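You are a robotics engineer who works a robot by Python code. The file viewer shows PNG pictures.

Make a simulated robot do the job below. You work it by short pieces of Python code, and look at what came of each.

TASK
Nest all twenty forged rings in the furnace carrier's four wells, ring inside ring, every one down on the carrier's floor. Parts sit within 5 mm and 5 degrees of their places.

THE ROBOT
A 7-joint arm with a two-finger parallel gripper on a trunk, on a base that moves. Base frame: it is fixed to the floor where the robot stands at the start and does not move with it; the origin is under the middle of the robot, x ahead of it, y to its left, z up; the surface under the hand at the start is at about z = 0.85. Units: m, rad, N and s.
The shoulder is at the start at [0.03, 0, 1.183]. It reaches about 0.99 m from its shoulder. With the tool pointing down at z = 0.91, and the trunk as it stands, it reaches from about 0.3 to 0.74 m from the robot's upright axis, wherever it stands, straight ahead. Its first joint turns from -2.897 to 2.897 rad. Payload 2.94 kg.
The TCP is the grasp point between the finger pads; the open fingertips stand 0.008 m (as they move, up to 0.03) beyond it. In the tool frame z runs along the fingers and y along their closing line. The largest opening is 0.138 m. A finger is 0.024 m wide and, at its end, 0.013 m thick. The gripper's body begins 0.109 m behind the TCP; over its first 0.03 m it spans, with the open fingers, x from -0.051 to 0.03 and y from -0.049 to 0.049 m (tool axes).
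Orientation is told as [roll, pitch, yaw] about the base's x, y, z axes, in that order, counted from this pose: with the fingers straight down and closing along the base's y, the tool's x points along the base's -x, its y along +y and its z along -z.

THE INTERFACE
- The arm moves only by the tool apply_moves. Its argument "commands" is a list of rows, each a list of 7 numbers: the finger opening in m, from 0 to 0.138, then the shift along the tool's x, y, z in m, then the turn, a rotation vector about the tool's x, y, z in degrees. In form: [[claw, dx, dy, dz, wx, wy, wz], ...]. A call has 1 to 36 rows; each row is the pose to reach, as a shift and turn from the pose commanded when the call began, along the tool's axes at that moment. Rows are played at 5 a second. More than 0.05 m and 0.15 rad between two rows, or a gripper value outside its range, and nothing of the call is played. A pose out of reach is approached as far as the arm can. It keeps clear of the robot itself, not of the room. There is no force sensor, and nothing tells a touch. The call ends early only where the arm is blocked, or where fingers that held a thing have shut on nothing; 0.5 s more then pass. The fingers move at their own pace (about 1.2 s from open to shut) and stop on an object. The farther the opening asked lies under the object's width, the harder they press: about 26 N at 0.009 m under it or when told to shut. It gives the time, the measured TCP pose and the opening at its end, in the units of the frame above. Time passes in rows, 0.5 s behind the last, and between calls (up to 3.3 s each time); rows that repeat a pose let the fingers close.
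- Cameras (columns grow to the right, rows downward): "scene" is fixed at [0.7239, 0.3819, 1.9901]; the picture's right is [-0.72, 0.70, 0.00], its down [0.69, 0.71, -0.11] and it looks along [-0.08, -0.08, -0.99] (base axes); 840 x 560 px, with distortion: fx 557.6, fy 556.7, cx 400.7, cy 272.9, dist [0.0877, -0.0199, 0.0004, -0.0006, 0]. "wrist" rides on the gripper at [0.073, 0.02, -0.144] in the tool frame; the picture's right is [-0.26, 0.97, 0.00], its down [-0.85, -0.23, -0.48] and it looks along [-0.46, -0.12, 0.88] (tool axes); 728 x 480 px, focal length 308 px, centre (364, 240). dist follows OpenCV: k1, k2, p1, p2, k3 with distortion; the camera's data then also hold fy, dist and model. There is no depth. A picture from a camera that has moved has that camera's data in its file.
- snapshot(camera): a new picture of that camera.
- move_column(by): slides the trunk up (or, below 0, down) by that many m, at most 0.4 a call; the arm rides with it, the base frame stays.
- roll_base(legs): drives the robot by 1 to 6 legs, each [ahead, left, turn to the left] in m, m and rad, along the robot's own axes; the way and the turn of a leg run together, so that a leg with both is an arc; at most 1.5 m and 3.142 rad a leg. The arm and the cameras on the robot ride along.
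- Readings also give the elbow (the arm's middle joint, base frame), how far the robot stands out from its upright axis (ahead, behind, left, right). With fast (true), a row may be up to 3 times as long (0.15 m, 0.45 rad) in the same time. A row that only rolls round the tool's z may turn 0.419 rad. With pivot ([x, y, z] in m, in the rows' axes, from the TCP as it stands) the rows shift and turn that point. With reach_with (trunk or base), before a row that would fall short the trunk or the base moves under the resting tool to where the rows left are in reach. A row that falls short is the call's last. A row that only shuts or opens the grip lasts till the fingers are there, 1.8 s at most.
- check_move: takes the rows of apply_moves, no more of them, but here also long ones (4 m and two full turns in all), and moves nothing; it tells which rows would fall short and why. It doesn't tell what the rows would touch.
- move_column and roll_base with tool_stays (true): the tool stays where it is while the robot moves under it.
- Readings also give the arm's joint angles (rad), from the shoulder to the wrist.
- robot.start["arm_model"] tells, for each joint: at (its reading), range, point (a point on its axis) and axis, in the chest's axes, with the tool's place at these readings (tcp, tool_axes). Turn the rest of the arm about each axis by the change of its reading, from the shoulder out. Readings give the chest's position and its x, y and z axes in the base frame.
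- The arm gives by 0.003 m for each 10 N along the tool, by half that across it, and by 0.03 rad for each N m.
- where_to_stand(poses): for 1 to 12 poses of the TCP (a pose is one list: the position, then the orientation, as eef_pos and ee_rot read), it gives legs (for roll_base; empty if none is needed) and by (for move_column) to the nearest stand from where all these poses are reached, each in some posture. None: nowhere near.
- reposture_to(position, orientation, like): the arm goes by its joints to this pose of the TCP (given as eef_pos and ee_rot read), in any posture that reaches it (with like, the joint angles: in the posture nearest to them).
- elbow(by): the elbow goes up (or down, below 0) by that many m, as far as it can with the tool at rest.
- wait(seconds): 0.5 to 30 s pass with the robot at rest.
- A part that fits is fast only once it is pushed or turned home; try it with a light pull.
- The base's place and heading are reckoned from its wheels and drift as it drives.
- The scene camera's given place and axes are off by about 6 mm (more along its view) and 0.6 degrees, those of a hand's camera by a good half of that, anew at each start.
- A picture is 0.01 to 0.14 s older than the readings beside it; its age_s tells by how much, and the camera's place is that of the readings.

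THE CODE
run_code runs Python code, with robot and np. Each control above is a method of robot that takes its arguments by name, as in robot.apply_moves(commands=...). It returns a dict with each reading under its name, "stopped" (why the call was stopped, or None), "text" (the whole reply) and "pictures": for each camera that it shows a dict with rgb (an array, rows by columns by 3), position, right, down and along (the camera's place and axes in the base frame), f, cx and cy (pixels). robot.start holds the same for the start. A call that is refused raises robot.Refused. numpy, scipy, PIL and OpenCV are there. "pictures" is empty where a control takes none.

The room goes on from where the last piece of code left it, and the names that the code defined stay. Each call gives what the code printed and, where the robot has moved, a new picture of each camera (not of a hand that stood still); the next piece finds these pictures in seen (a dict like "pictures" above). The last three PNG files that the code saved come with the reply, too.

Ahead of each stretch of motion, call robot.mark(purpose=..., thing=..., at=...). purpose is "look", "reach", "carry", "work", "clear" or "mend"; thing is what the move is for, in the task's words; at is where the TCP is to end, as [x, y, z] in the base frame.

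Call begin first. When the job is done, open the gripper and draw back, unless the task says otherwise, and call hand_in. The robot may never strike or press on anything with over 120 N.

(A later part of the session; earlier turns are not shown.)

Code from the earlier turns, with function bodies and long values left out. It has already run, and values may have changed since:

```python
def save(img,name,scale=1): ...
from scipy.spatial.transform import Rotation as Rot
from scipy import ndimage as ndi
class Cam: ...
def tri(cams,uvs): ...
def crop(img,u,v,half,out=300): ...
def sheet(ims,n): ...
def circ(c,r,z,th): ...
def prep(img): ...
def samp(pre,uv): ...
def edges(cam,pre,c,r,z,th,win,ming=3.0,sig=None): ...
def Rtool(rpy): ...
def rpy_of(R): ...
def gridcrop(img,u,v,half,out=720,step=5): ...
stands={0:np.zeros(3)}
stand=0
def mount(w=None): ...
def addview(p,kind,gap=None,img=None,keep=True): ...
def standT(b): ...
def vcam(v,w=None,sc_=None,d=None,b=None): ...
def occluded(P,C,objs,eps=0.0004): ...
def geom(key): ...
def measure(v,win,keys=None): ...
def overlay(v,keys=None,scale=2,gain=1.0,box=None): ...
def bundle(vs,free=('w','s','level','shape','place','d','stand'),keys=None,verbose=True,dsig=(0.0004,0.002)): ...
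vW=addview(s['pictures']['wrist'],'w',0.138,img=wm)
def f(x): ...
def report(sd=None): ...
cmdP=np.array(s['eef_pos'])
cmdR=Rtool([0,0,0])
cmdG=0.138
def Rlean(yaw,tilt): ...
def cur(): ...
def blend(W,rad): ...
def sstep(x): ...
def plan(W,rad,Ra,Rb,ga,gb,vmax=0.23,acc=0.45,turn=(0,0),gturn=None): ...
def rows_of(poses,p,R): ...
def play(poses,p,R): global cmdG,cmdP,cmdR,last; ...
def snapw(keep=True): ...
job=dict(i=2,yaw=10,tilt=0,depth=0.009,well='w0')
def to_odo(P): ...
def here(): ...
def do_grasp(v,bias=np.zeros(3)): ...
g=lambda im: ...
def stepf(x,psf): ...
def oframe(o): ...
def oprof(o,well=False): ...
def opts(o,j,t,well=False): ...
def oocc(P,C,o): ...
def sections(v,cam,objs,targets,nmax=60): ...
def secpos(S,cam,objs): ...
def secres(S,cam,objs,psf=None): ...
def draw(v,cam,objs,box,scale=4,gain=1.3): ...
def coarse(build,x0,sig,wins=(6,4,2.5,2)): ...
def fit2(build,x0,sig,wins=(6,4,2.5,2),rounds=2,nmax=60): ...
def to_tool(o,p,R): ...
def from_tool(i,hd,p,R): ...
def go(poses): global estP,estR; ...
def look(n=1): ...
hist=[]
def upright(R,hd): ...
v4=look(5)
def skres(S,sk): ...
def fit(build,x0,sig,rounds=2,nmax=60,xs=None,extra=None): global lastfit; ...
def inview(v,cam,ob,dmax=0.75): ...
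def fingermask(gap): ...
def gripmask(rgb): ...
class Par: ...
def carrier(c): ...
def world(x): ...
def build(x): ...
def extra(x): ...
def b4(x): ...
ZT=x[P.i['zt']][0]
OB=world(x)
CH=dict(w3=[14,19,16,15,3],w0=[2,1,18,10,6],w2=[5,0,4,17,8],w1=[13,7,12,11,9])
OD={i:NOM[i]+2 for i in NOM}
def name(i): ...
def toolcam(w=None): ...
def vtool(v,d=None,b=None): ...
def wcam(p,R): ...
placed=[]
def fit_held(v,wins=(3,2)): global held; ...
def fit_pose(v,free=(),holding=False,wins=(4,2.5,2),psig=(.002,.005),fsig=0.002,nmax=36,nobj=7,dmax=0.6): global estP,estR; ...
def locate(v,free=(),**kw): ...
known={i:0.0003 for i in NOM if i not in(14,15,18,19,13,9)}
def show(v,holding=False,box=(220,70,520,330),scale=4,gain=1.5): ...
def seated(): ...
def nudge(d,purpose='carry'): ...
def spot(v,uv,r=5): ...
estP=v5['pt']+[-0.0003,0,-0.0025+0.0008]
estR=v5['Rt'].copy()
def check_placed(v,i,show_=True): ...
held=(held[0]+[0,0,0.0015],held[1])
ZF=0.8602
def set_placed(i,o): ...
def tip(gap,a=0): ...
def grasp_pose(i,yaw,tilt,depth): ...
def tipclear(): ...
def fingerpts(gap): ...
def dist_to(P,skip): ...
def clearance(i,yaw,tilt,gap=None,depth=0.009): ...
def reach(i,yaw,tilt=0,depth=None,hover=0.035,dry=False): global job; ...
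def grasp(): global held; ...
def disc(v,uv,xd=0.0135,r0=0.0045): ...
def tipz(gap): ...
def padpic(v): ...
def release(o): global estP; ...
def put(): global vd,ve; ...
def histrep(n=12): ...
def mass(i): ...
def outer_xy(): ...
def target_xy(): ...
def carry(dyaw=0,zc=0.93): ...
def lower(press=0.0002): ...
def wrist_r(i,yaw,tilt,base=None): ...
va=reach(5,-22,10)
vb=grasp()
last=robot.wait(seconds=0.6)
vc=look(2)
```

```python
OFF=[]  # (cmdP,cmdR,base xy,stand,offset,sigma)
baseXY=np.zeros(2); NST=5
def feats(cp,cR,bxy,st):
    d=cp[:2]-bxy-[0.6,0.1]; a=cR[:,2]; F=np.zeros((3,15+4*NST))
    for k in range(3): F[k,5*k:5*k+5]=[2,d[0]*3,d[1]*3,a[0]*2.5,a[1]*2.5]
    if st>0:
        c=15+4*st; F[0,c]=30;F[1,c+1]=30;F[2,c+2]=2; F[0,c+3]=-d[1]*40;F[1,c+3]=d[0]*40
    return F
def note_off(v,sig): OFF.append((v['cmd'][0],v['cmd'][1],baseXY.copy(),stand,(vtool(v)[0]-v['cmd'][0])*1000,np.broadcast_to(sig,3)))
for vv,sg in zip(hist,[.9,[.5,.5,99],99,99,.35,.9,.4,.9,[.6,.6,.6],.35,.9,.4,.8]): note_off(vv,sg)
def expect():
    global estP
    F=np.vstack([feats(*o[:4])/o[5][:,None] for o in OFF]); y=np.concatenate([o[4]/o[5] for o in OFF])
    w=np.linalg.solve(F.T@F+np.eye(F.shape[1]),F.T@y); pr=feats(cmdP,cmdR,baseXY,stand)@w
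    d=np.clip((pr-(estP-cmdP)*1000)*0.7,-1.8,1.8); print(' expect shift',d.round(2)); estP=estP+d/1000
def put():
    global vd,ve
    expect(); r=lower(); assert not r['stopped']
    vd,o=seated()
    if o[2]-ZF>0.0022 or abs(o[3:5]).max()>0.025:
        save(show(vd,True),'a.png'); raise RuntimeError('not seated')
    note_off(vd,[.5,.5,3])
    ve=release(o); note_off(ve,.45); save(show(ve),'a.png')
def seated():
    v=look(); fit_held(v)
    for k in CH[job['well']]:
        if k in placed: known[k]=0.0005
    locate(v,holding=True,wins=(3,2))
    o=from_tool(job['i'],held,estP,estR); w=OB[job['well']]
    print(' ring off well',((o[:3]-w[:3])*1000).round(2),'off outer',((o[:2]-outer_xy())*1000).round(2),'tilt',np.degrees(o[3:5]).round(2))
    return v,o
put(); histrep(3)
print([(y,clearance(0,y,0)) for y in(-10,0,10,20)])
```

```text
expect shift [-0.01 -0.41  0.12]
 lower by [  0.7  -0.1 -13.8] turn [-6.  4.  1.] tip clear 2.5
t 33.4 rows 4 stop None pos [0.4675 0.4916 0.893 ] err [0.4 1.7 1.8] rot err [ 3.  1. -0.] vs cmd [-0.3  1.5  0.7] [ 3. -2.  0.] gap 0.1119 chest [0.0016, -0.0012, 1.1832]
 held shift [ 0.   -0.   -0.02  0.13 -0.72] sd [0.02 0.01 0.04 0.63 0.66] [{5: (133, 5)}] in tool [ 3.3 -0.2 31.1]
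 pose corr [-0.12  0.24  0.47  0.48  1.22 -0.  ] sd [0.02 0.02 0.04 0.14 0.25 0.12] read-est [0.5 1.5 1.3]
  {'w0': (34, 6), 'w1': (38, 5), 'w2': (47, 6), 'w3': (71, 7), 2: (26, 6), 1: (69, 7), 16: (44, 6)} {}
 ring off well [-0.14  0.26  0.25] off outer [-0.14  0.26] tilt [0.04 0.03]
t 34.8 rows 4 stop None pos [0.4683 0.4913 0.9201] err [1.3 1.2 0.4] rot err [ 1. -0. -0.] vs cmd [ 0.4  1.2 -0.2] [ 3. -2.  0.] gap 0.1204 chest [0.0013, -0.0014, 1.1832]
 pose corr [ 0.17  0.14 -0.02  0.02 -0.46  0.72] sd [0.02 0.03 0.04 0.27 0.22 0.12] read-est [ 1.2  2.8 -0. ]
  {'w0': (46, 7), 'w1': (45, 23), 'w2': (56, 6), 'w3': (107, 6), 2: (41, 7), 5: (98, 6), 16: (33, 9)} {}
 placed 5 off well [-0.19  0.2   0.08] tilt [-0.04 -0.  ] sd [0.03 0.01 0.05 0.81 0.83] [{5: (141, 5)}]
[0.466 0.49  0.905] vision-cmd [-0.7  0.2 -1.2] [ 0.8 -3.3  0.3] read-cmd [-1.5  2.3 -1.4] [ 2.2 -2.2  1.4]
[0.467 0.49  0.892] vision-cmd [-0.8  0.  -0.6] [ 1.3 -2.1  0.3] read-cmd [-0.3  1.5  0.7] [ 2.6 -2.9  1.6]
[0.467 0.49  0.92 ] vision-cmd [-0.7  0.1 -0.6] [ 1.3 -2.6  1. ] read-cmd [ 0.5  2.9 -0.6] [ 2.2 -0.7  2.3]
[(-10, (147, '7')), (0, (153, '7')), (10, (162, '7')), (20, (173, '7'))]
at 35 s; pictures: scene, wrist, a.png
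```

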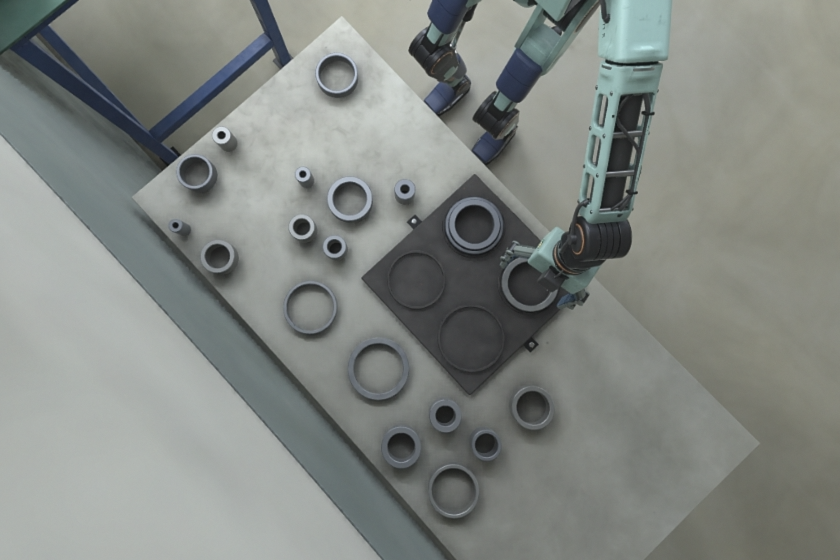

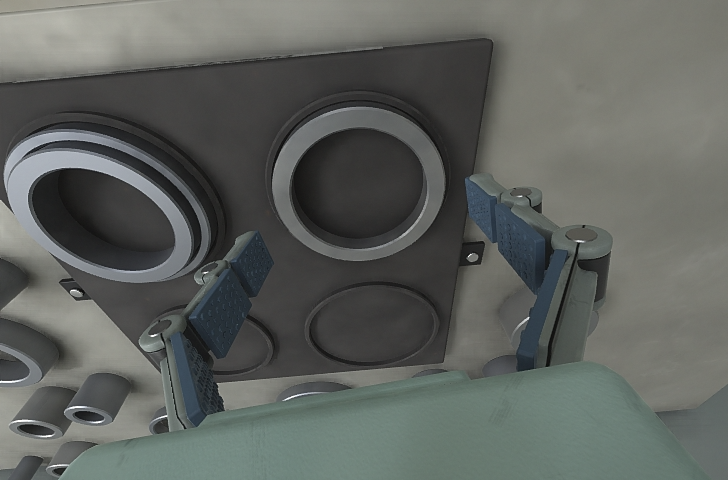

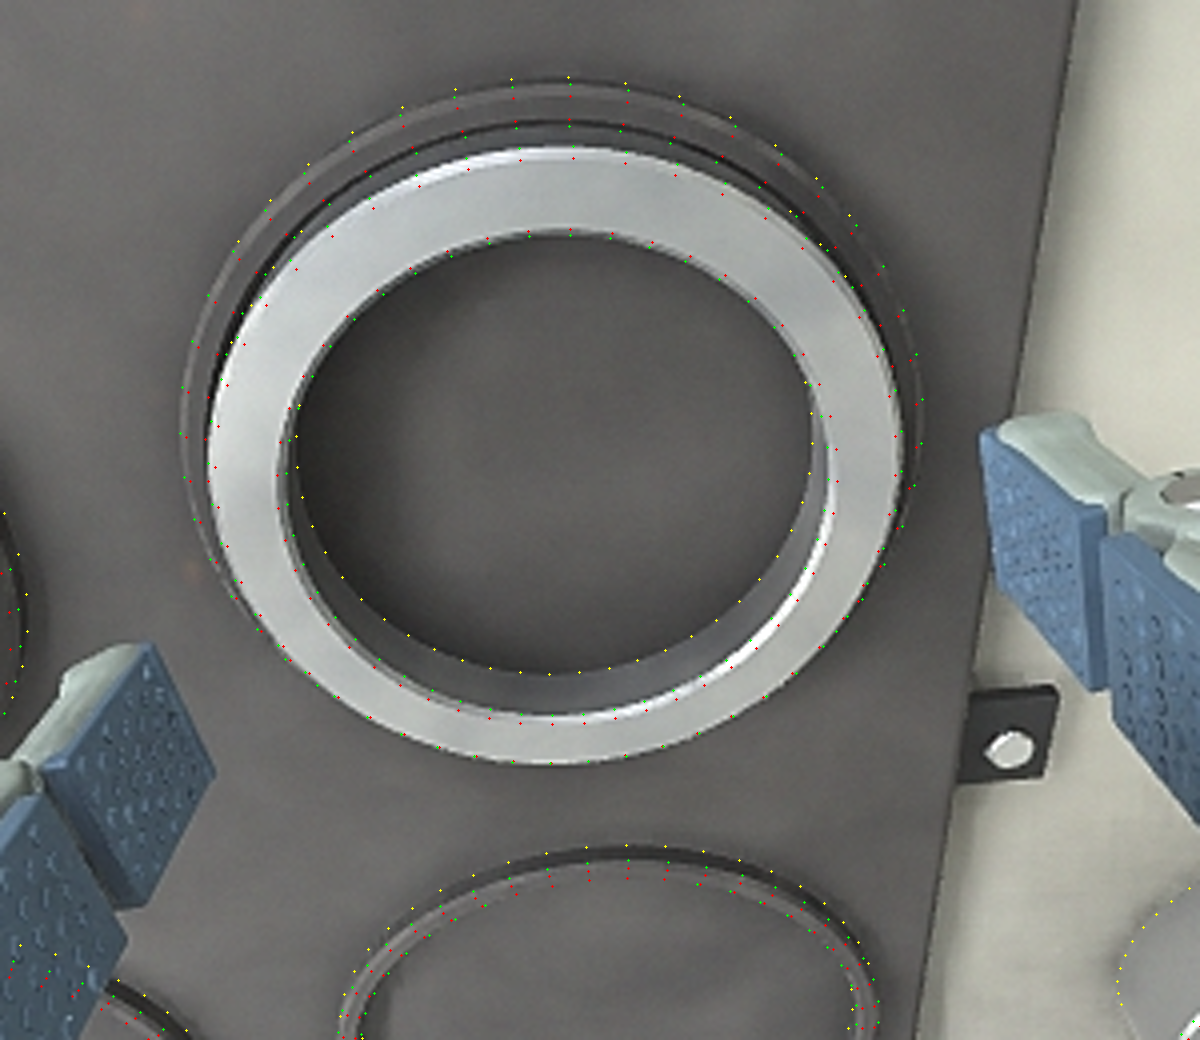

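```python
def take(i,yaw,tilt=0,depth=None):
    global va,vb
    va=reach(i,yaw,tilt,depth); note_off(va,.9); expect()
    vb=grasp(); note_off(vb,.5); save(show(vb,True),'b.png')
    assert abs(last['finger_gap']*1000-OD[i])<1.5 and -0.003<tipclear()<0.0025
def bring(dyaw=0):
    global vc
    vc=carry(dyaw); note_off(vc,.7)
take(0,8); bring(2); put(); histrep(5)
print([(y,t,clearance(4,y,t),wrist_r(4,y,t)) for y in(-20,-10,0,10) for t in(17,19)])
```

```text
clearance at grasp (160, '7') on the way (0.030005246703415048, '0')
t 38.9 rows 18 stop None pos [ 0.447  -0.0941  0.9254] err [-0.7  1.2  0.4] rot err [-1.  3.  2.] vs cmd [-0.8  1.3 -1.1] [-0.  0.  3.] gap 0.0983 chest [0.0013, -0.0015, 1.1834]
 pose corr [ 0.24 -0.68  0.16 -3.87  1.55  4.43] sd [0.36 0.31 0.07 0.57 0.71 1.31] read-est [-0.1  2.   0.9]
  {13: (25, 10), 7: (88, 22), 0: (107, 12), 11: (44, 10)} {}
 expect shift [-0.05 -0.01  0.08]
t 40.7 rows 5 stop None pos [ 0.4485 -0.092   0.8901] err [0.8 3.3 0.1] rot err [ 5. -4. -5.] vs cmd [ 0.9  2.6 -1.1] [ 2. -5.  1.] gap 0.0866 chest [0.0014, -0.0014, 1.1834]
 held shift [-0.3  -0.16  0.37 -2.01  5.09] sd [0.03 0.02 0.07 1.41 1.53] [{0: (138, 15)}] in tool [-0.2 -0.1 41.7]
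 pose corr [ 0.36  0.4  -0.11  0.64 -4.01 -2.62] sd [0.46 0.51 0.48 1.1  1.01 1.59] read-est [-1.2  2.1  1.7]
  {7: (71, 30), 11: (37, 12)} {}
 gripped: ring moved [0.11 0.22 0.26] tilt [-0.08  0.06] tip clear -0.68 gap-OD -0.4
 clearance on the way (0.012149999999994785, '5')
t 45.4 rows 21 stop None pos [0.4685 0.4912 0.9317] err [-0.3  0.9  3.8] rot err [ 1.  5. -8.] vs cmd [-1.7  0.8  1.4] [-1. -0. -5.] gap 0.0866 chest [0.0016, -0.0012, 1.1834]
 held shift [-0.02 -0.02  0.05 -0.53  2.23] sd [0.02 0.02 0.05 1.22 0.97] [{0: (139, 6)}] in tool [-0.1 -0.2 41.7]
 pose corr [ 0.37 -0.28  2.53 -0.97  3.85 -5.67] sd [0.03 0.03 0.05 0.21 0.3  0.14] read-est [0.7 2.2 1.6]
  {'w0': (47, 8), 'w1': (39, 6), 'w2': (45, 5), 'w3': (63, 7), 2: (49, 7), 5: (65, 5), 16: (51, 9)} {16: (-0.23, -0.06)}
 expect shift [ 0.08 -0.06 -0.7 ]
 lower by [ -0.5   0.4 -27. ] turn [-0. -6. -0.] tip clear -0.8
t 47.0 rows 7 stop None pos [0.469  0.4923 0.9018] err [ 0.2  2.  -1. ] rot err [6. 1. 9.] vs cmd [-0.7  1.5 -1.5] [ 3. -1.  6.] gap 0.0866 chest [0.0015, -0.0013, 1.1834]
 held shift [-0.    0.01 -0.07  0.15 -2.74] sd [0.02 0.02 0.06 0.96 1.1 ] [{0: (126, 7)}] in tool [-0.1 -0.2 41.8]
 pose corr [-0.09  0.15  0.32  2.38  0.51  9.21] sd [0.02 0.02 0.04 0.19 0.27 0.13] read-est [1.  1.7 0.5]
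  {'w0': (48, 9), 'w1': (45, 7), 'w2': (48, 4), 'w3': (49, 7), 2: (46, 7), 5: (52, 5), 16: (36, 13)} {}
 ring off well [-0.05  0.26  1.11] off outer [0.13 0.03] tilt [ 0.15 -0.13]
t 48.5 rows 4 stop None pos [0.4703 0.4935 0.9328] err [1.6 3.1 1.7] rot err [ 2. -2. -5.] vs cmd [0.6 2.7 1.5] [ 1. -3.  1.] gap 0.0965 chest [0.0013, -0.0015, 1.1834]
 pose corr [-0.14  0.41  0.88  0.19 -1.81 -5.7 ] sd [0.03 0.03 0.04 0.21 0.3  0.13] read-est [0.4 1.4 0.3]
  {'w0': (44, 8), 'w1': (38, 5), 'w2': (60, 4), 'w3': (71, 5), 5: (65, 5), 0: (96, 8), 16: (48, 7)} {}
 placed 0 off well [-0.07  0.32  0.02] tilt [-0.05 -0.08] sd [0.04 0.02 0.07 1.28 1.31] [{0: (140, 6)}]
[ 0.448 -0.096  0.925] vision-cmd [ 0.1 -0.6 -1.3] [-2.5 -1.   5.5] read-cmd [ 0.   1.4 -0.4] [-0.5 -0.4  5. ]
[ 0.448 -0.095  0.89 ] vision-cmd [ 0.5 -0.3 -1.3] [-1.9 -5.   2.8] read-cmd [-0.7  1.8  0.3] [-1.5 -3.7  2.8]
[0.469 0.49  0.93 ] vision-cmd [-1.  -0.4  0.2] [-2.9 -1.2 -2.8] read-cmd [-0.3  1.8  1.8] [-0.3 -1.2 -2.3]
[0.469 0.49  0.903] vision-cmd [-1.  -0.4 -0.2] [-0.5 -0.6  6.4] read-cmd [0.  1.3 0.3] [-1.2 -0.2  5.8]
[0.469 0.491 0.932] vision-cmd [-1.2  0.   0.7] [-0.3 -2.5  0.7] read-cmd [-0.8  1.4  1. ] [ 1.1 -0.9 -0.5]
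[(-20, 17, (40, '3'), 0.725), (-20, 19, (39, '3'), 0.715), (-10, 17, (48, '3'), 0.723), (-10, 19, (46, '3'), 0.713), (0, 17, (56, '3'), 0.725), (0, 19, (54, '3'), 0.715), (10, 17, (59, '3'), 0.729), (10, 19, (58, '3'), 0.72)]
at 48 s; pictures: scene, wrist, b.png, a.png
```

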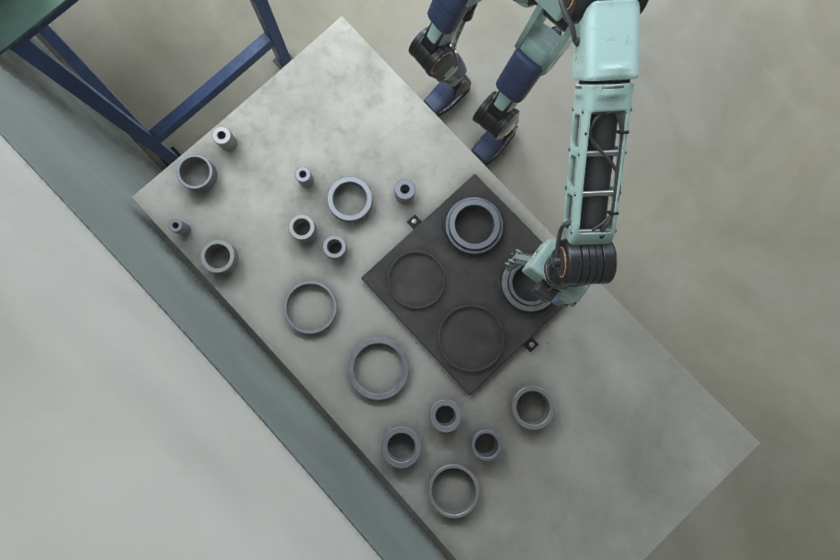

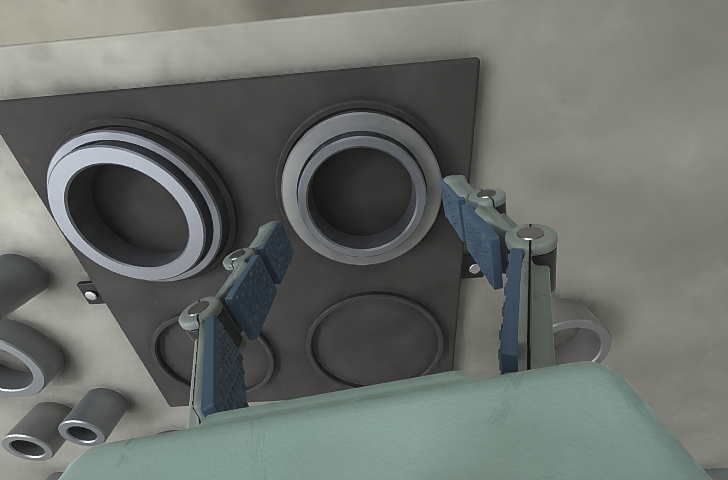

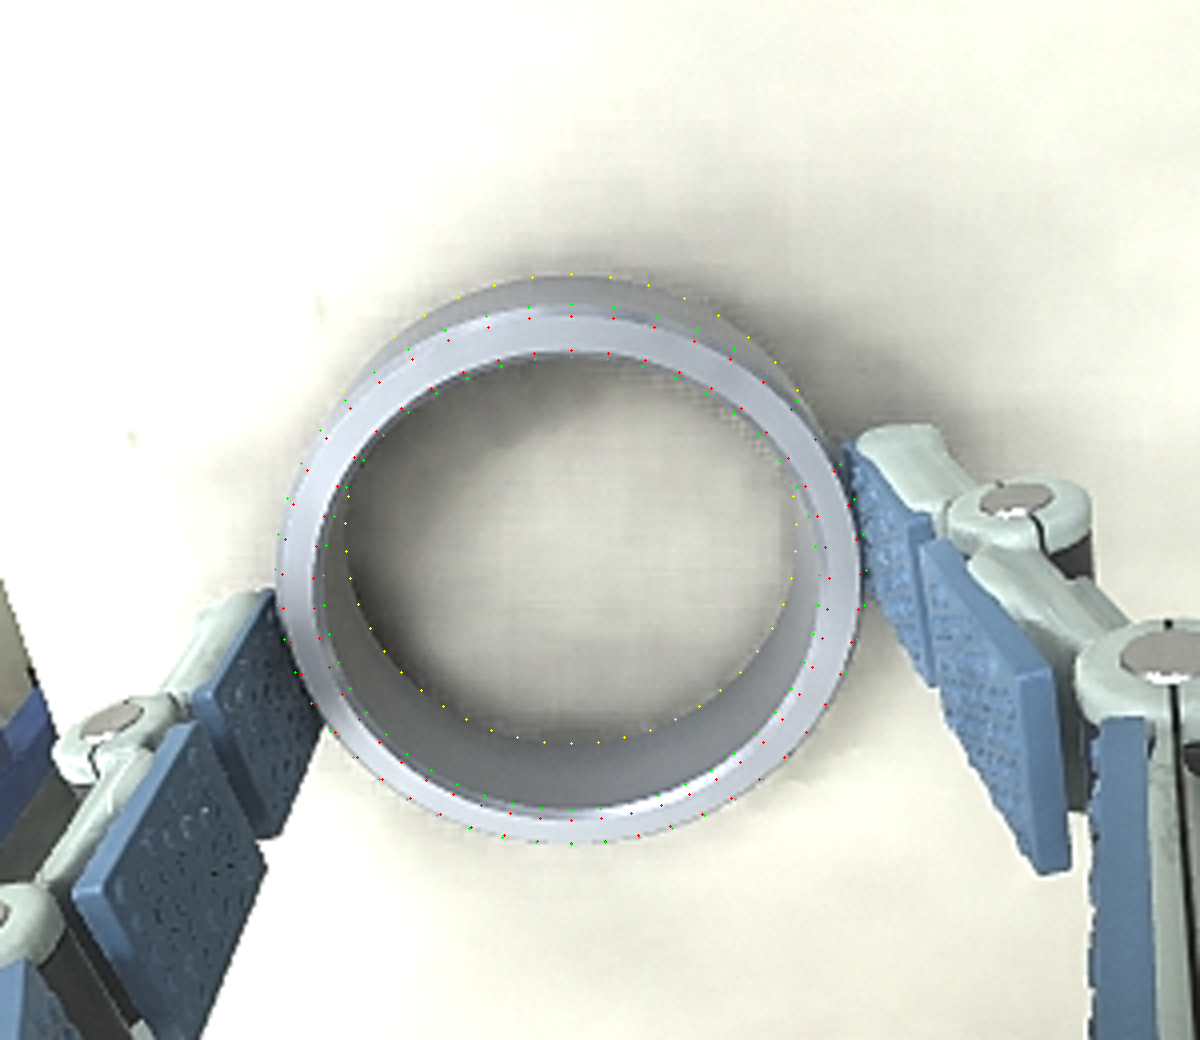

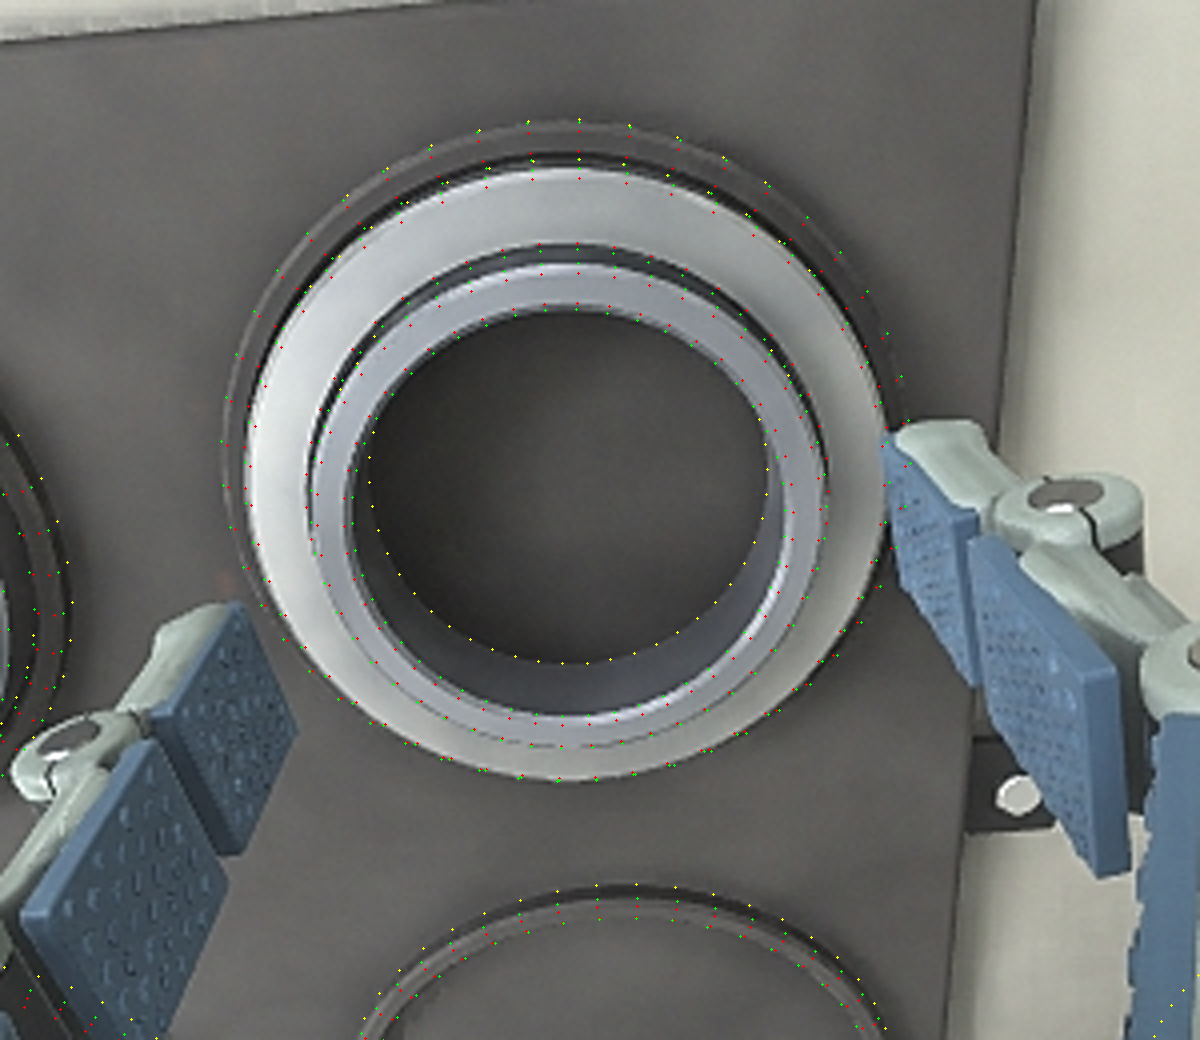

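```python
take(4,-5,18,0.0085); bring(25); save(show(vc,True),'a.png')
```

```text
clearance at grasp (51, '3') on the way (0.02903444955364041, '4')
t 52.9 rows 20 stop None pos [ 0.7927 -0.1356  0.9344] err [ 0.4  1.1 -2.8] rot err [ 0.  2. -2.] vs cmd [-0.4  1.3 -1.1] [-0. -0. -1.] gap 0.0843 chest [0.0015, -0.0014, 1.1831]
 pose corr [ 0.6  -0.63 -3.42 -2.08  1.98 -1.02] sd [0.2  0.18 0.05 0.56 0.62 1.34] read-est [-1.7  3.   0.6]
  {4: (104, 12), 12: (98, 9), 3: (85, 30)} {4: (0.3, -0.14), 3: (-0.13, -0.1), 12: (0.09, 0.1)}
 expect shift [0.47 0.36 0.41]
t 54.7 rows 5 stop None pos [ 0.7918 -0.1344  0.9035] err [-0.8  2.4  1.3] rot err [ 0.  1. -2.] vs cmd [-0.5  2.3 -0. ] [-2.  1. -2.] gap 0.0717 chest [0.0014, -0.0014, 1.1831]
 held shift [ 0.96 -0.19 -0.05  1.29 -0.61] sd [0.06 0.03 0.09 1.21 1.05] [{4: (135, 13)}] in tool [10.8 -0.1 53.7]
 pose corr [-0.84  0.2  -0.01 -2.77  1.44 -0.69] sd [0.2  0.17 0.06 0.69 0.78 1.28] read-est [-1.4  1.1  1.7]
  {12: (94, 9), 3: (81, 51)} {}
 gripped: ring moved [ 0.06 -0.11 -0.07] tilt [-0.08  0.05] tip clear -0.39 gap-OD -0.3
 clearance on the way (0.012149999999992236, '0')
t 59.8 rows 23 stop None pos [0.4638 0.4887 0.9531] err [0.6 0.4 4.5] rot err [ 8. -3.  3.] vs cmd [0.8 1.1 0.3] [ 3. -2.  2.] gap 0.0717 chest [0.0016, -0.0012, 1.1831]
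 held shift [-0.09 -0.04  0.04 -1.98  0.17] sd [0.04 0.02 0.05 0.97 0.63] [{4: (135, 8)}] in tool [10.9 -0.1 53.6]
 pose corr [-1.38 -2.1   3.87  5.7  -2.86  4.66] sd [0.02 0.03 0.04 0.2  0.21 0.11] read-est [0.4 2.  1.2]
  {'w0': (53, 10), 'w1': (74, 7), 'w2': (54, 6), 'w3': (61, 5), 2: (46, 6), 5: (46, 10), 0: (63, 9)} {}
at 60 s; pictures: scene, wrist, b.png, a.png
```

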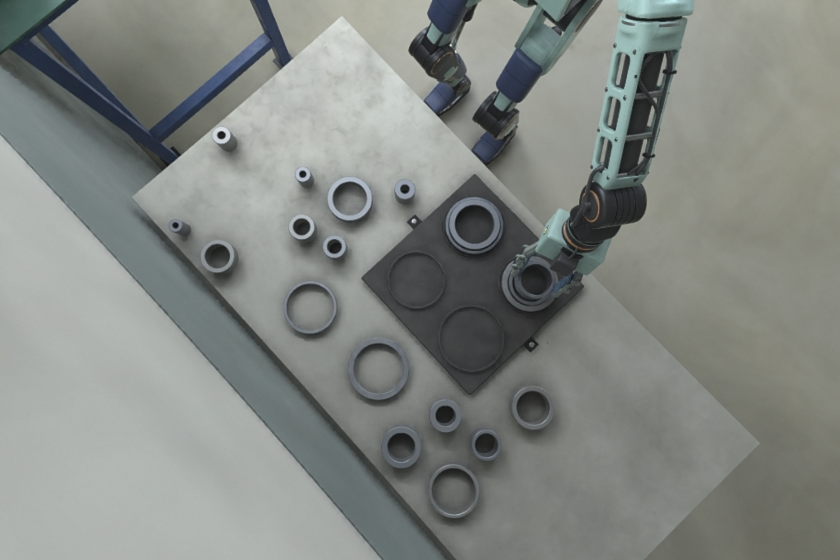

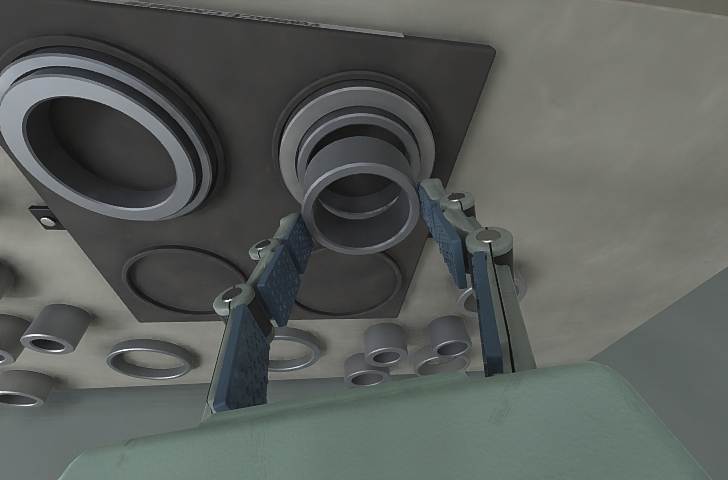

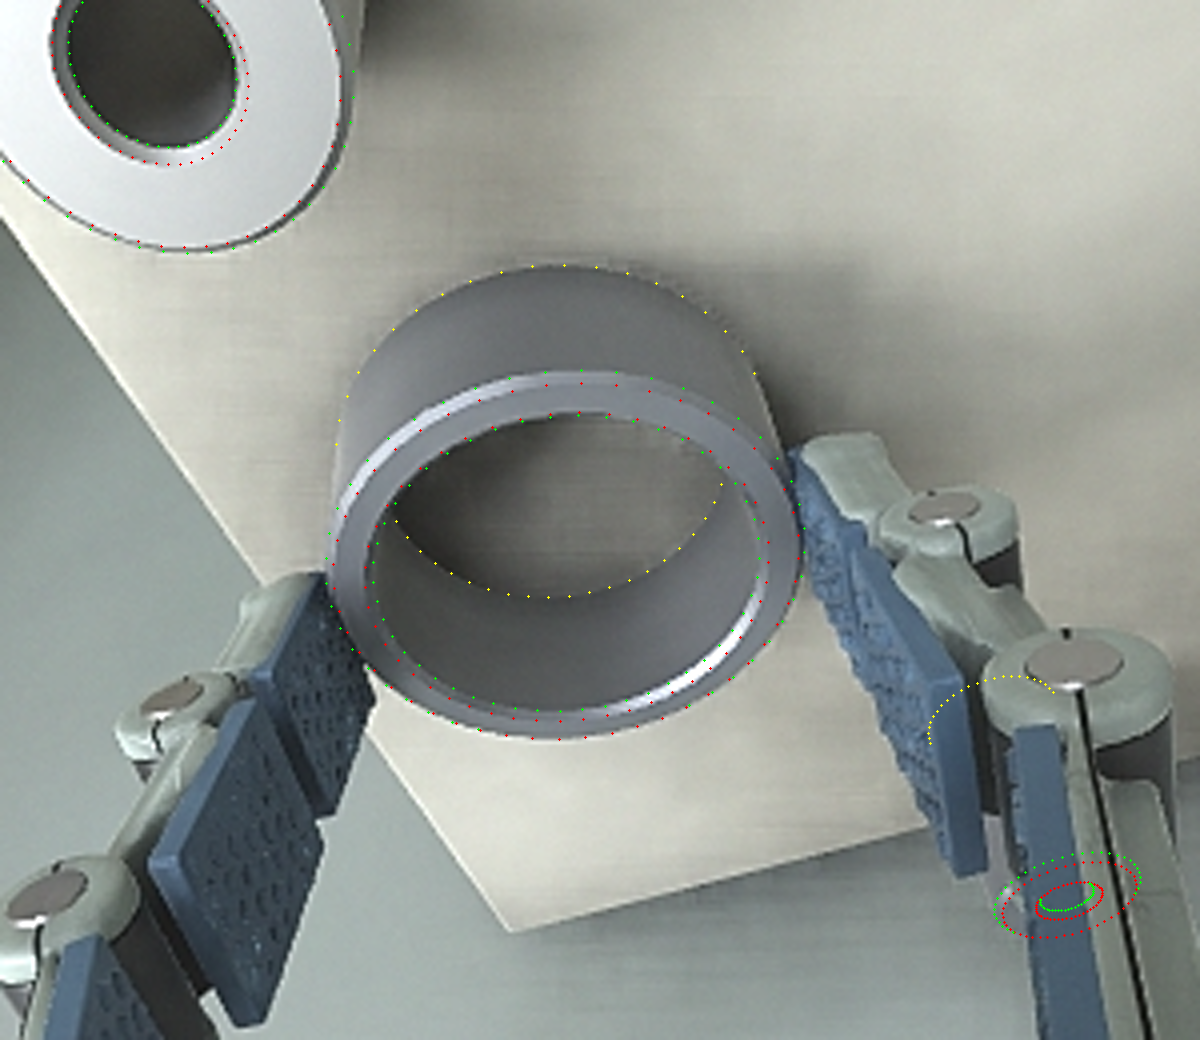

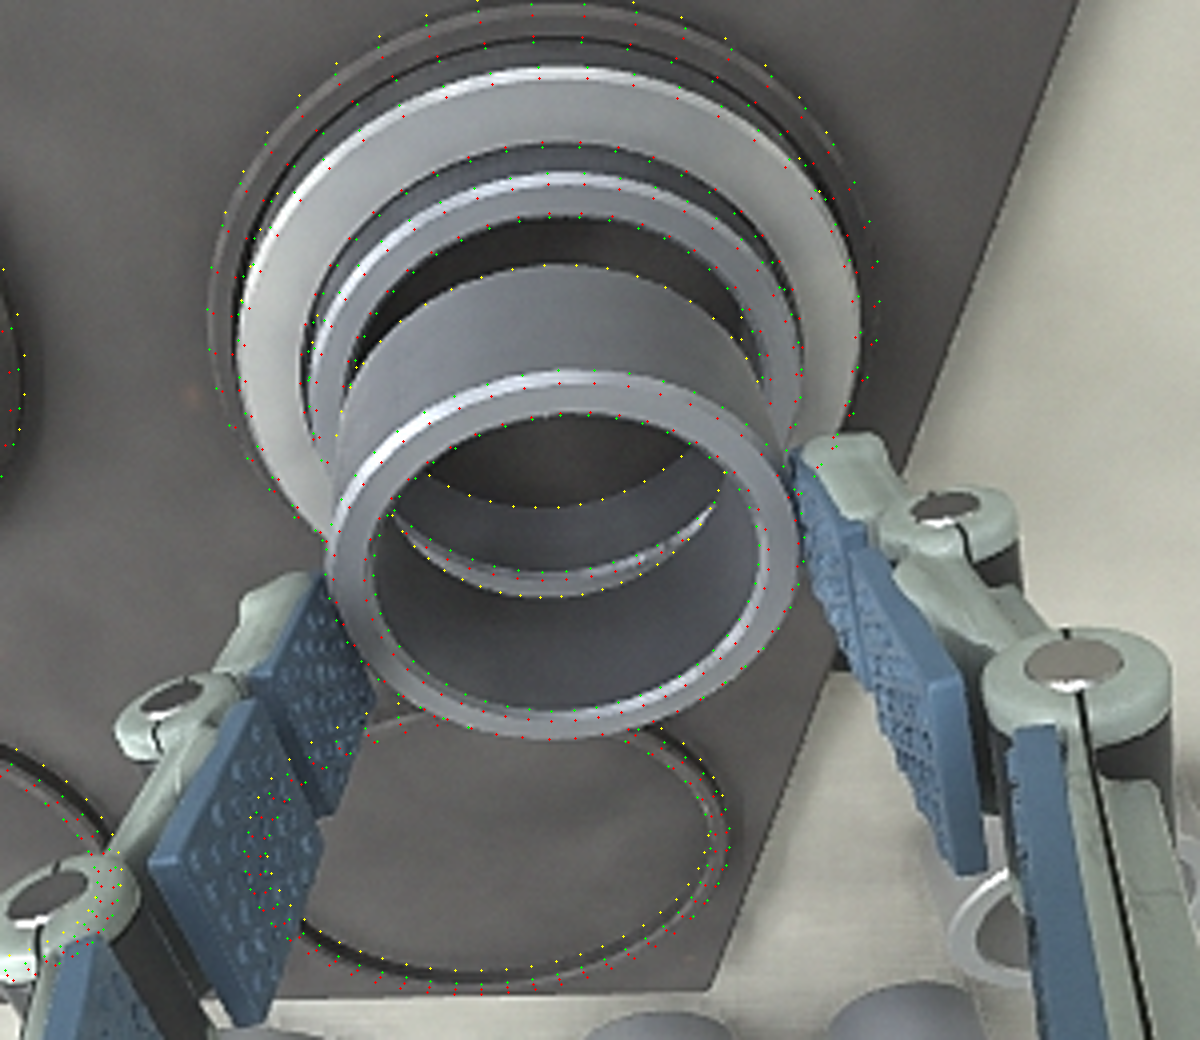

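```python
put(); histrep(5); print(last['text'])
for by in(0.45,0.5,0.55):
    print(by,[(i,[t for t in range(0,35) if wrist_r(i,np.degrees(np.arctan2(OB[i][1]-by,OB[i][0]-0.045)),t,[0.045,by])<=0.722][0]) for i in(13,14,19,16,15,18,17,7,8,10)])
cw=wcam(*vtool(vW)); print(cw.onz(np.array([[191.5,73],[430,0]]),ZT))
cw=wcam(*vtool(v4)); print(cw.onz(np.array([[0,42],[460,0]]),ZT))
```

```text
expect shift [ 0.09  0.79 -0.24]
 lower by [  1.4   1.3 -37.1] turn [ 2.  4. -1.] tip clear -0.4
t 61.7 rows 8 stop None pos [0.4635 0.4901 0.9159] err [0.2 1.9 0.8] rot err [-1.  7.  3.] vs cmd [-0.9  1.2  0.2] [-0.  5.  6.] gap 0.0717 chest [0.0016, -0.0012, 1.1831]
 held shift [ 0.1   0.02 -0.14  1.79 -1.4 ] sd [0.06 0.02 0.08 1.   1.1 ] [{4: (114, 7)}] in tool [10.8 -0.1 53.8]
 pose corr [-0.07 -0.35  0.41 -3.01  3.63 -0.37] sd [0.02 0.02 0.04 0.17 0.2  0.11] read-est [1.4 3.2 1.5]
  {'w0': (45, 10), 'w1': (74, 8), 'w2': (50, 9), 'w3': (76, 8), 2: (36, 7), 5: (49, 9), 0: (32, 15)} {}
 ring off well [-0.14 -0.41  0.79] off outer [-0.05 -0.7 ] tilt [-0.07  0.13]
t 63.1 rows 4 stop None pos [0.4636 0.489  0.9437] err [0.3 1.1 0.2] rot err [2. 2. 1.] vs cmd [-0.7  0.2  0. ] [0. 4. 4.] gap 0.0811 chest [0.0013, -0.0015, 1.1831]
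 pose corr [-0.55 -0.64  0.14  1.   -0.11  0.43] sd [0.02 0.03 0.04 0.19 0.22 0.11] read-est [1.8 1.1 0.8]
  {'w0': (51, 8), 'w1': (69, 6), 'w2': (54, 5), 'w3': (81, 6), 5: (56, 7), 0: (51, 9), 4: (83, 7)} {4: (-0.11, -0.02)}
 placed 4 off well [-0.02 -0.42 -0.3 ] tilt [-0.09 -0.07] sd [0.1  0.04 0.1  1.1  1.29] [{4: (120, 6)}]
[ 0.793 -0.137  0.934] vision-cmd [-0.1 -0.4 -1.7] [-2.4 -0.5 -0.3] read-cmd [-1.8  2.6 -1.1] [-0.9  2.4 -0.3]
[ 0.792 -0.137  0.902] vision-cmd [-0.5  0.1 -1.3] [-5.2  1.  -1. ] read-cmd [-1.9  1.2  0.3] [-3.9  1.1 -0.1]
[0.462 0.486 0.952] vision-cmd [-1.2 -1.4 -0.4] [ 0.5 -1.9  3.6] read-cmd [-0.8  0.5  0.9] [ 1.8 -0.4  2.4]
[0.463 0.488 0.915] vision-cmd [-1.1 -1.  -0.2] [-2.5  1.7  3.3] read-cmd [0.3 2.2 1.3] [-1.1  3.   5.6]
[0.463 0.487 0.944] vision-cmd [-1.6 -1.6 -0. ] [-1.5  1.6  3.7] read-cmd [ 0.2 -0.4  0.7] [-0.6  2.6  3.1]
time_s: 63.1
eef_pos: [0.4636, 0.489, 0.9437]
ee_rot: [0.002, -0.309, 0.353]
finger_gap: 0.0811
joint angles: [-0.993, 0.84, -0.126, 1.424, -0.12, 0.621, 0.658]
elbow: [0.1908, 0.2415, 1.397]
joints allow a turn about the tool's z of: [2.967, -4.189]
trunk travel left (down, up): [-0.404, 0.05]
robot x, y, heading: [-0.0031, -0.0023, 0.003]
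stands out: [0.5, 0.283, 0.548, 0.283]
chest position: [0.0013, -0.0015, 1.1831]
chest axes: [[1.0, 0.0, 0.0001], [0.0, 1.0, 0.0001], [-0.0001, -0.0001, 1.0]]
0.45 [(13, 18), (14, 9), (19, 25), (16, 0), (15, 3), (18, 23), (17, 3), (7, 0), (8, 0), (10, 9)]
0.5 [(13, 21), (14, 10), (19, 23), (16, 0), (15, 2), (18, 22), (17, 1), (7, 0), (8, 0), (10, 14)]
0.55 [(13, 25), (14, 11), (19, 21), (16, 0), (15, 1), (18, 22), (17, 0), (7, 0), (8, 0), (10, 19)]
[[ 0.34855179 -0.18530758  0.84790584]
 [ 0.35415757  0.1437582   0.84790584]]
[[0.35389527 0.10569989 0.84790584]
 [0.35820588 0.39960286 0.84790584]]
at 63 s; pictures: scene, wrist, a.png
```

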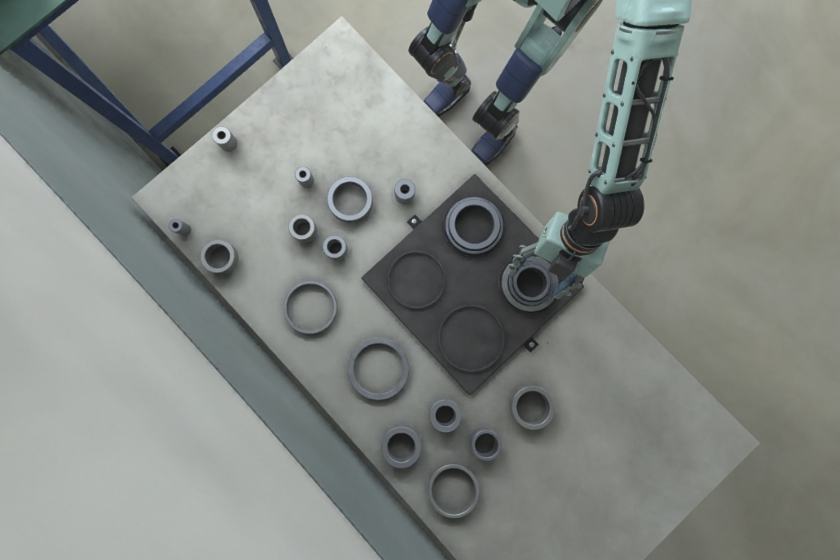

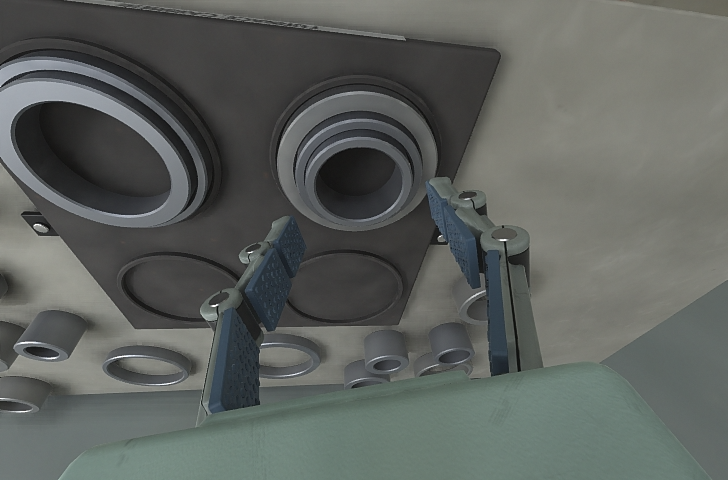

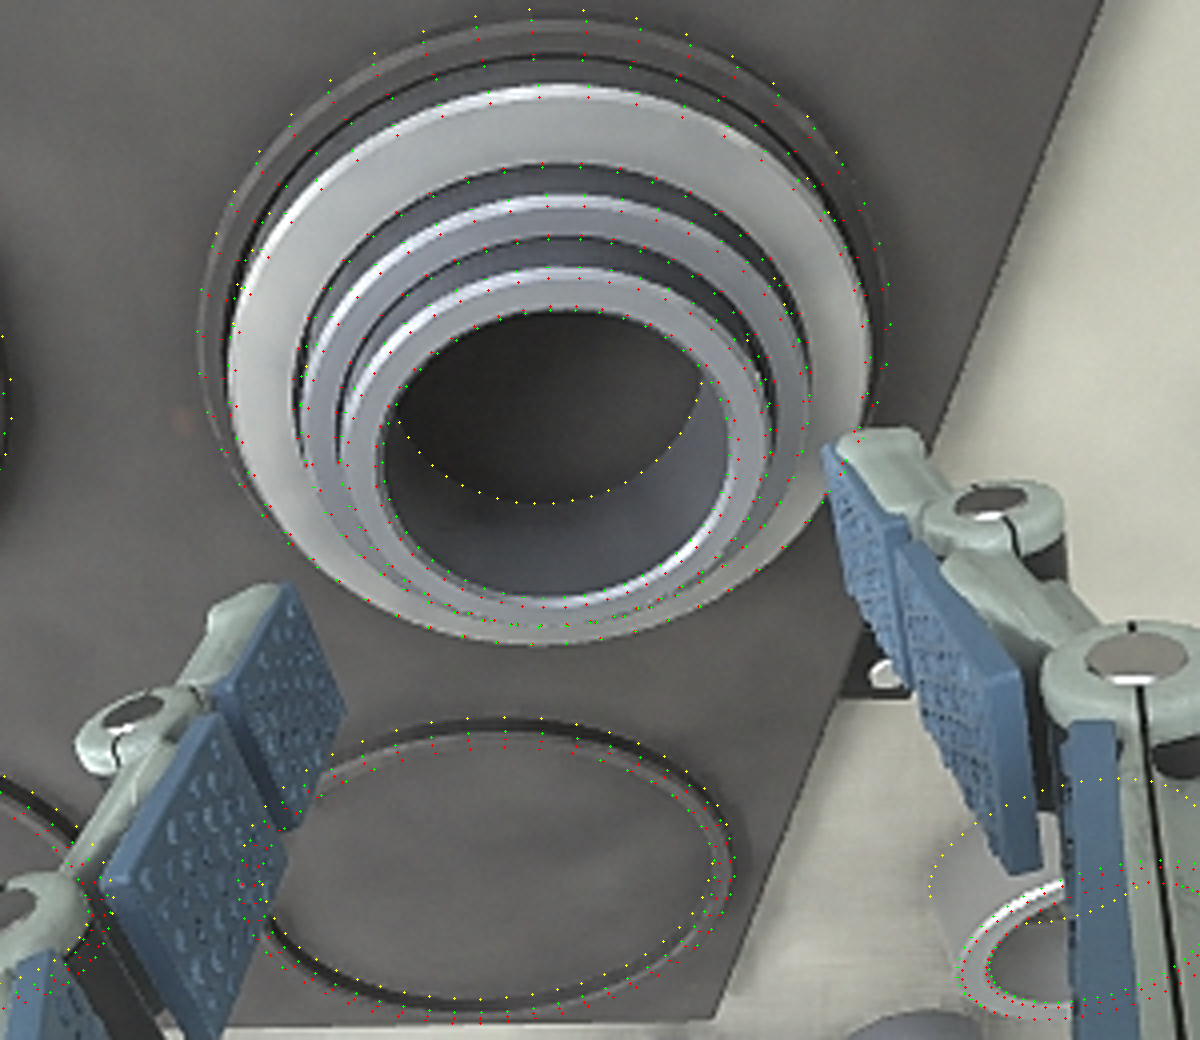

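```python
robot.mark(purpose='reach',thing=name(17),at=to_odo(grasp_pose(17,10,0,0.008)[0]))
q=np.array([0.505,0.505,0.975])
poses=plan([estP,np.r_[estP[:2],q[2]],q],[(0.03,0.04)],estR,Rlean(15,0),cmdG,0.069,turn=(0.005,0))
ck=robot.check_move(commands=rows_of(poses,estP,estR))['text']; assert 'every row' in ck,ck
go(poses)
before=last
last=robot.roll_base(legs=[[0.045,0.55,0]],tool_stays=True); print(last['text'])
```

```text
t 64.4 rows 5 stop None pos [0.5061 0.5074 0.9734] err [ 1.1  2.4 -1.6] rot err [-0. -2. -1.] vs cmd [-0.5  1.  -1.7] [-2. -1.  3.] gap 0.0694 chest [0.0012, -0.0014, 1.1831]
time_s: 75.8
eef_pos: [0.5044, 0.4957, 0.9736]
ee_rot: [0.001, -0.006, 0.261]
finger_gap: 0.0694
joint angles: [0.024, 0.44, -0.089, 2.016, 0.061, 0.684, -0.415]
elbow: [0.2606, 0.5307, 1.4922]
trunk travel left (down, up): [-0.403, 0.05]
robot x, y, heading: [0.0443, 0.5393, 0.002]
stands out: [0.514, 0.283, 0.283, 0.283]
chest position: [0.0423, 0.5403, 1.1831]
chest axes: [[1.0, -0.0009, 0.0001], [0.0009, 1.0, 0.0002], [-0.0001, -0.0002, 1.0]]
at 76 s; pictures: scene, wrist
```

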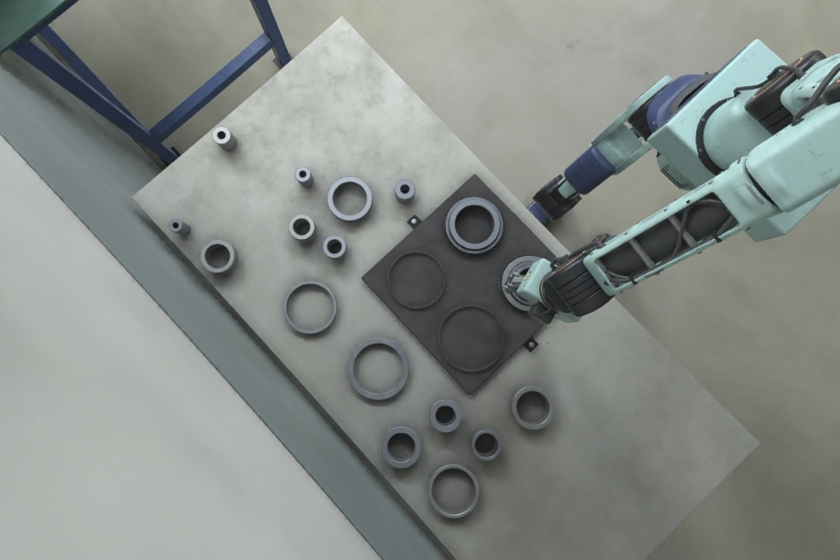

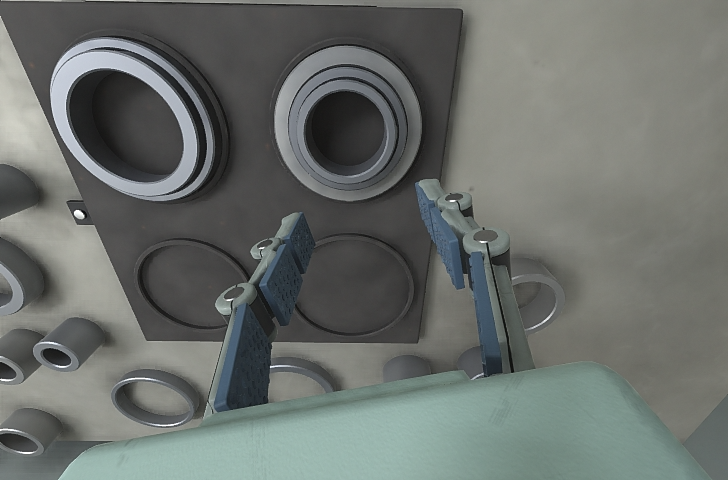

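```python
def relocate():
    global estP,estR,cmdP,cmdR,stand,baseXY
    v=look(2); p,R=vtool(v); cam=wcam(p,R); T=np.linspace(0,6.28,40,endpoint=False); Ps=[]
    for k in inview(v,cam,OB,0.6):
        for j in(1,4):
            P_=opts(OB[k],j,T); vis=np.ones(len(T),bool)
            for o2 in OB.values(): vis&=~oocc(P_,cam.pos,o2)
            Ps.append(P_[vis])
    Ps=np.vstack(Ps); G=ndi.gaussian_gradient_magnitude(v['cam'].rgb.mean(-1),0.8); G=np.minimum(G,6); G[v['mask']]=1.5; G=ndi.gaussian_filter(G,1); res=[]
    for dx in np.arange(-.024,.0241,.001):
        for dy in np.arange(-.024,.0241,.001):
            for a in np.arange(-.04,.041,.008):
                u=wcam(*vtool(v,np.array([dx,dy,0,0,0,a]))).proj(Ps)
                res.append((ndi.map_coordinates(G,[u[:,1],u[:,0]],order=1,cval=1.5).mean(),dx,dy,a))
    b=max(res); print('search',np.round(b,4),np.median([r[0] for r in res]))
    v['pt'],v['Rt']=vtool(v,np.array([b[1],b[2],0,0,0,b[3]]))
    locate(v,wins=(3,2),psig=(.002,.008),nobj=12)
    stand+=1; baseXY=np.array(last['chest position'][:2]); pm,Rm=cur()
    yaw=Rot.from_matrix(estR@Rm.T).as_rotvec()[2]; stands[stand]=np.array([0,0,yaw]); Rz,t=standT(stands[stand]); stands[stand][:2]=(estP-(Rz@pm+t))[:2]
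    cmdP=estP+[0.0005,0.0003,0.001]; cmdR=estR.copy(); v['cmd']=(cmdP.copy(),cmdR.copy()); note_off(v,2.0); print('stand',stands[stand],estP,rpy_of(estR))
    return v
vr=relocate(); save(show(vr,box=(0,0,728,440),scale=2),'a.png')
for i,t in[(17,0),(16,0),(15,0),(14,11),(19,21),(18,22)]:
    print(i,[(y,clearance(i,y,t),wrist_r(i,y,t)) for y in(-30,-15,0,15,30)])
```

```text
search [ 4.3156e+00  1.0000e-03 -3.0000e-03  0.0000e+00] 2.2361780287667927
 pose corr [-0.09 -0.09 -1.08 -1.75 -4.78  1.08] sd [0.03 0.03 0.03 0.16 0.18 0.13] read-est [-2.1 -5.5  0.7]
  {'w0': (58, 9), 'w1': (71, 7), 'w2': (54, 5), 'w3': (76, 6), 2: (56, 5), 5: (65, 7), 13: (77, 10), 1: (91, 7), 0: (64, 8), 16: (50, 9), 4: (105, 7), 11: (89, 11)} {11: (-0.11, -0.12), 13: (-0.11, 0.13)}
stand [0.00169142 0.00629562 0.00187041] [0.5059125  0.50191017 0.97391529] [-0.0029312  -0.00416568  0.2628904 ]
17 [(-30, (21, '15'), 0.716), (-15, (13, '15'), 0.716), (0, (12, '15'), 0.716), (15, (13, '15'), 0.716), (30, (12, '15'), 0.716)]
16 [(-30, (47, 'w3'), 0.606), (-15, (44, 'w3'), 0.606), (0, (45, 'w3'), 0.605), (15, (45, 'w3'), 0.605), (30, (48, '17'), 0.606)]
15 [(-30, (23, '17'), 0.728), (-15, (14, '17'), 0.728), (0, (12, '17'), 0.728), (15, (13, '17'), 0.728), (30, (13, '17'), 0.728)]
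14 [(-30, (22, '18'), 0.725), (-15, (22, '18'), 0.722), (0, (31, '15'), 0.723), (15, (32, '15'), 0.727), (30, (34, '15'), 0.735)]
19 [(-30, (30, '15'), 0.747), (-15, (22, '18'), 0.732), (0, (17, '18'), 0.723), (15, (11, '18'), 0.723), (30, (13, '18'), 0.73)]
18 [(-30, (27, '19'), 0.739), (-15, (21, '19'), 0.726), (0, (21, '19'), 0.722), (15, (23, '19'), 0.727), (30, (24, '19'), 0.739)]
at 76 s; pictures: a.png
```

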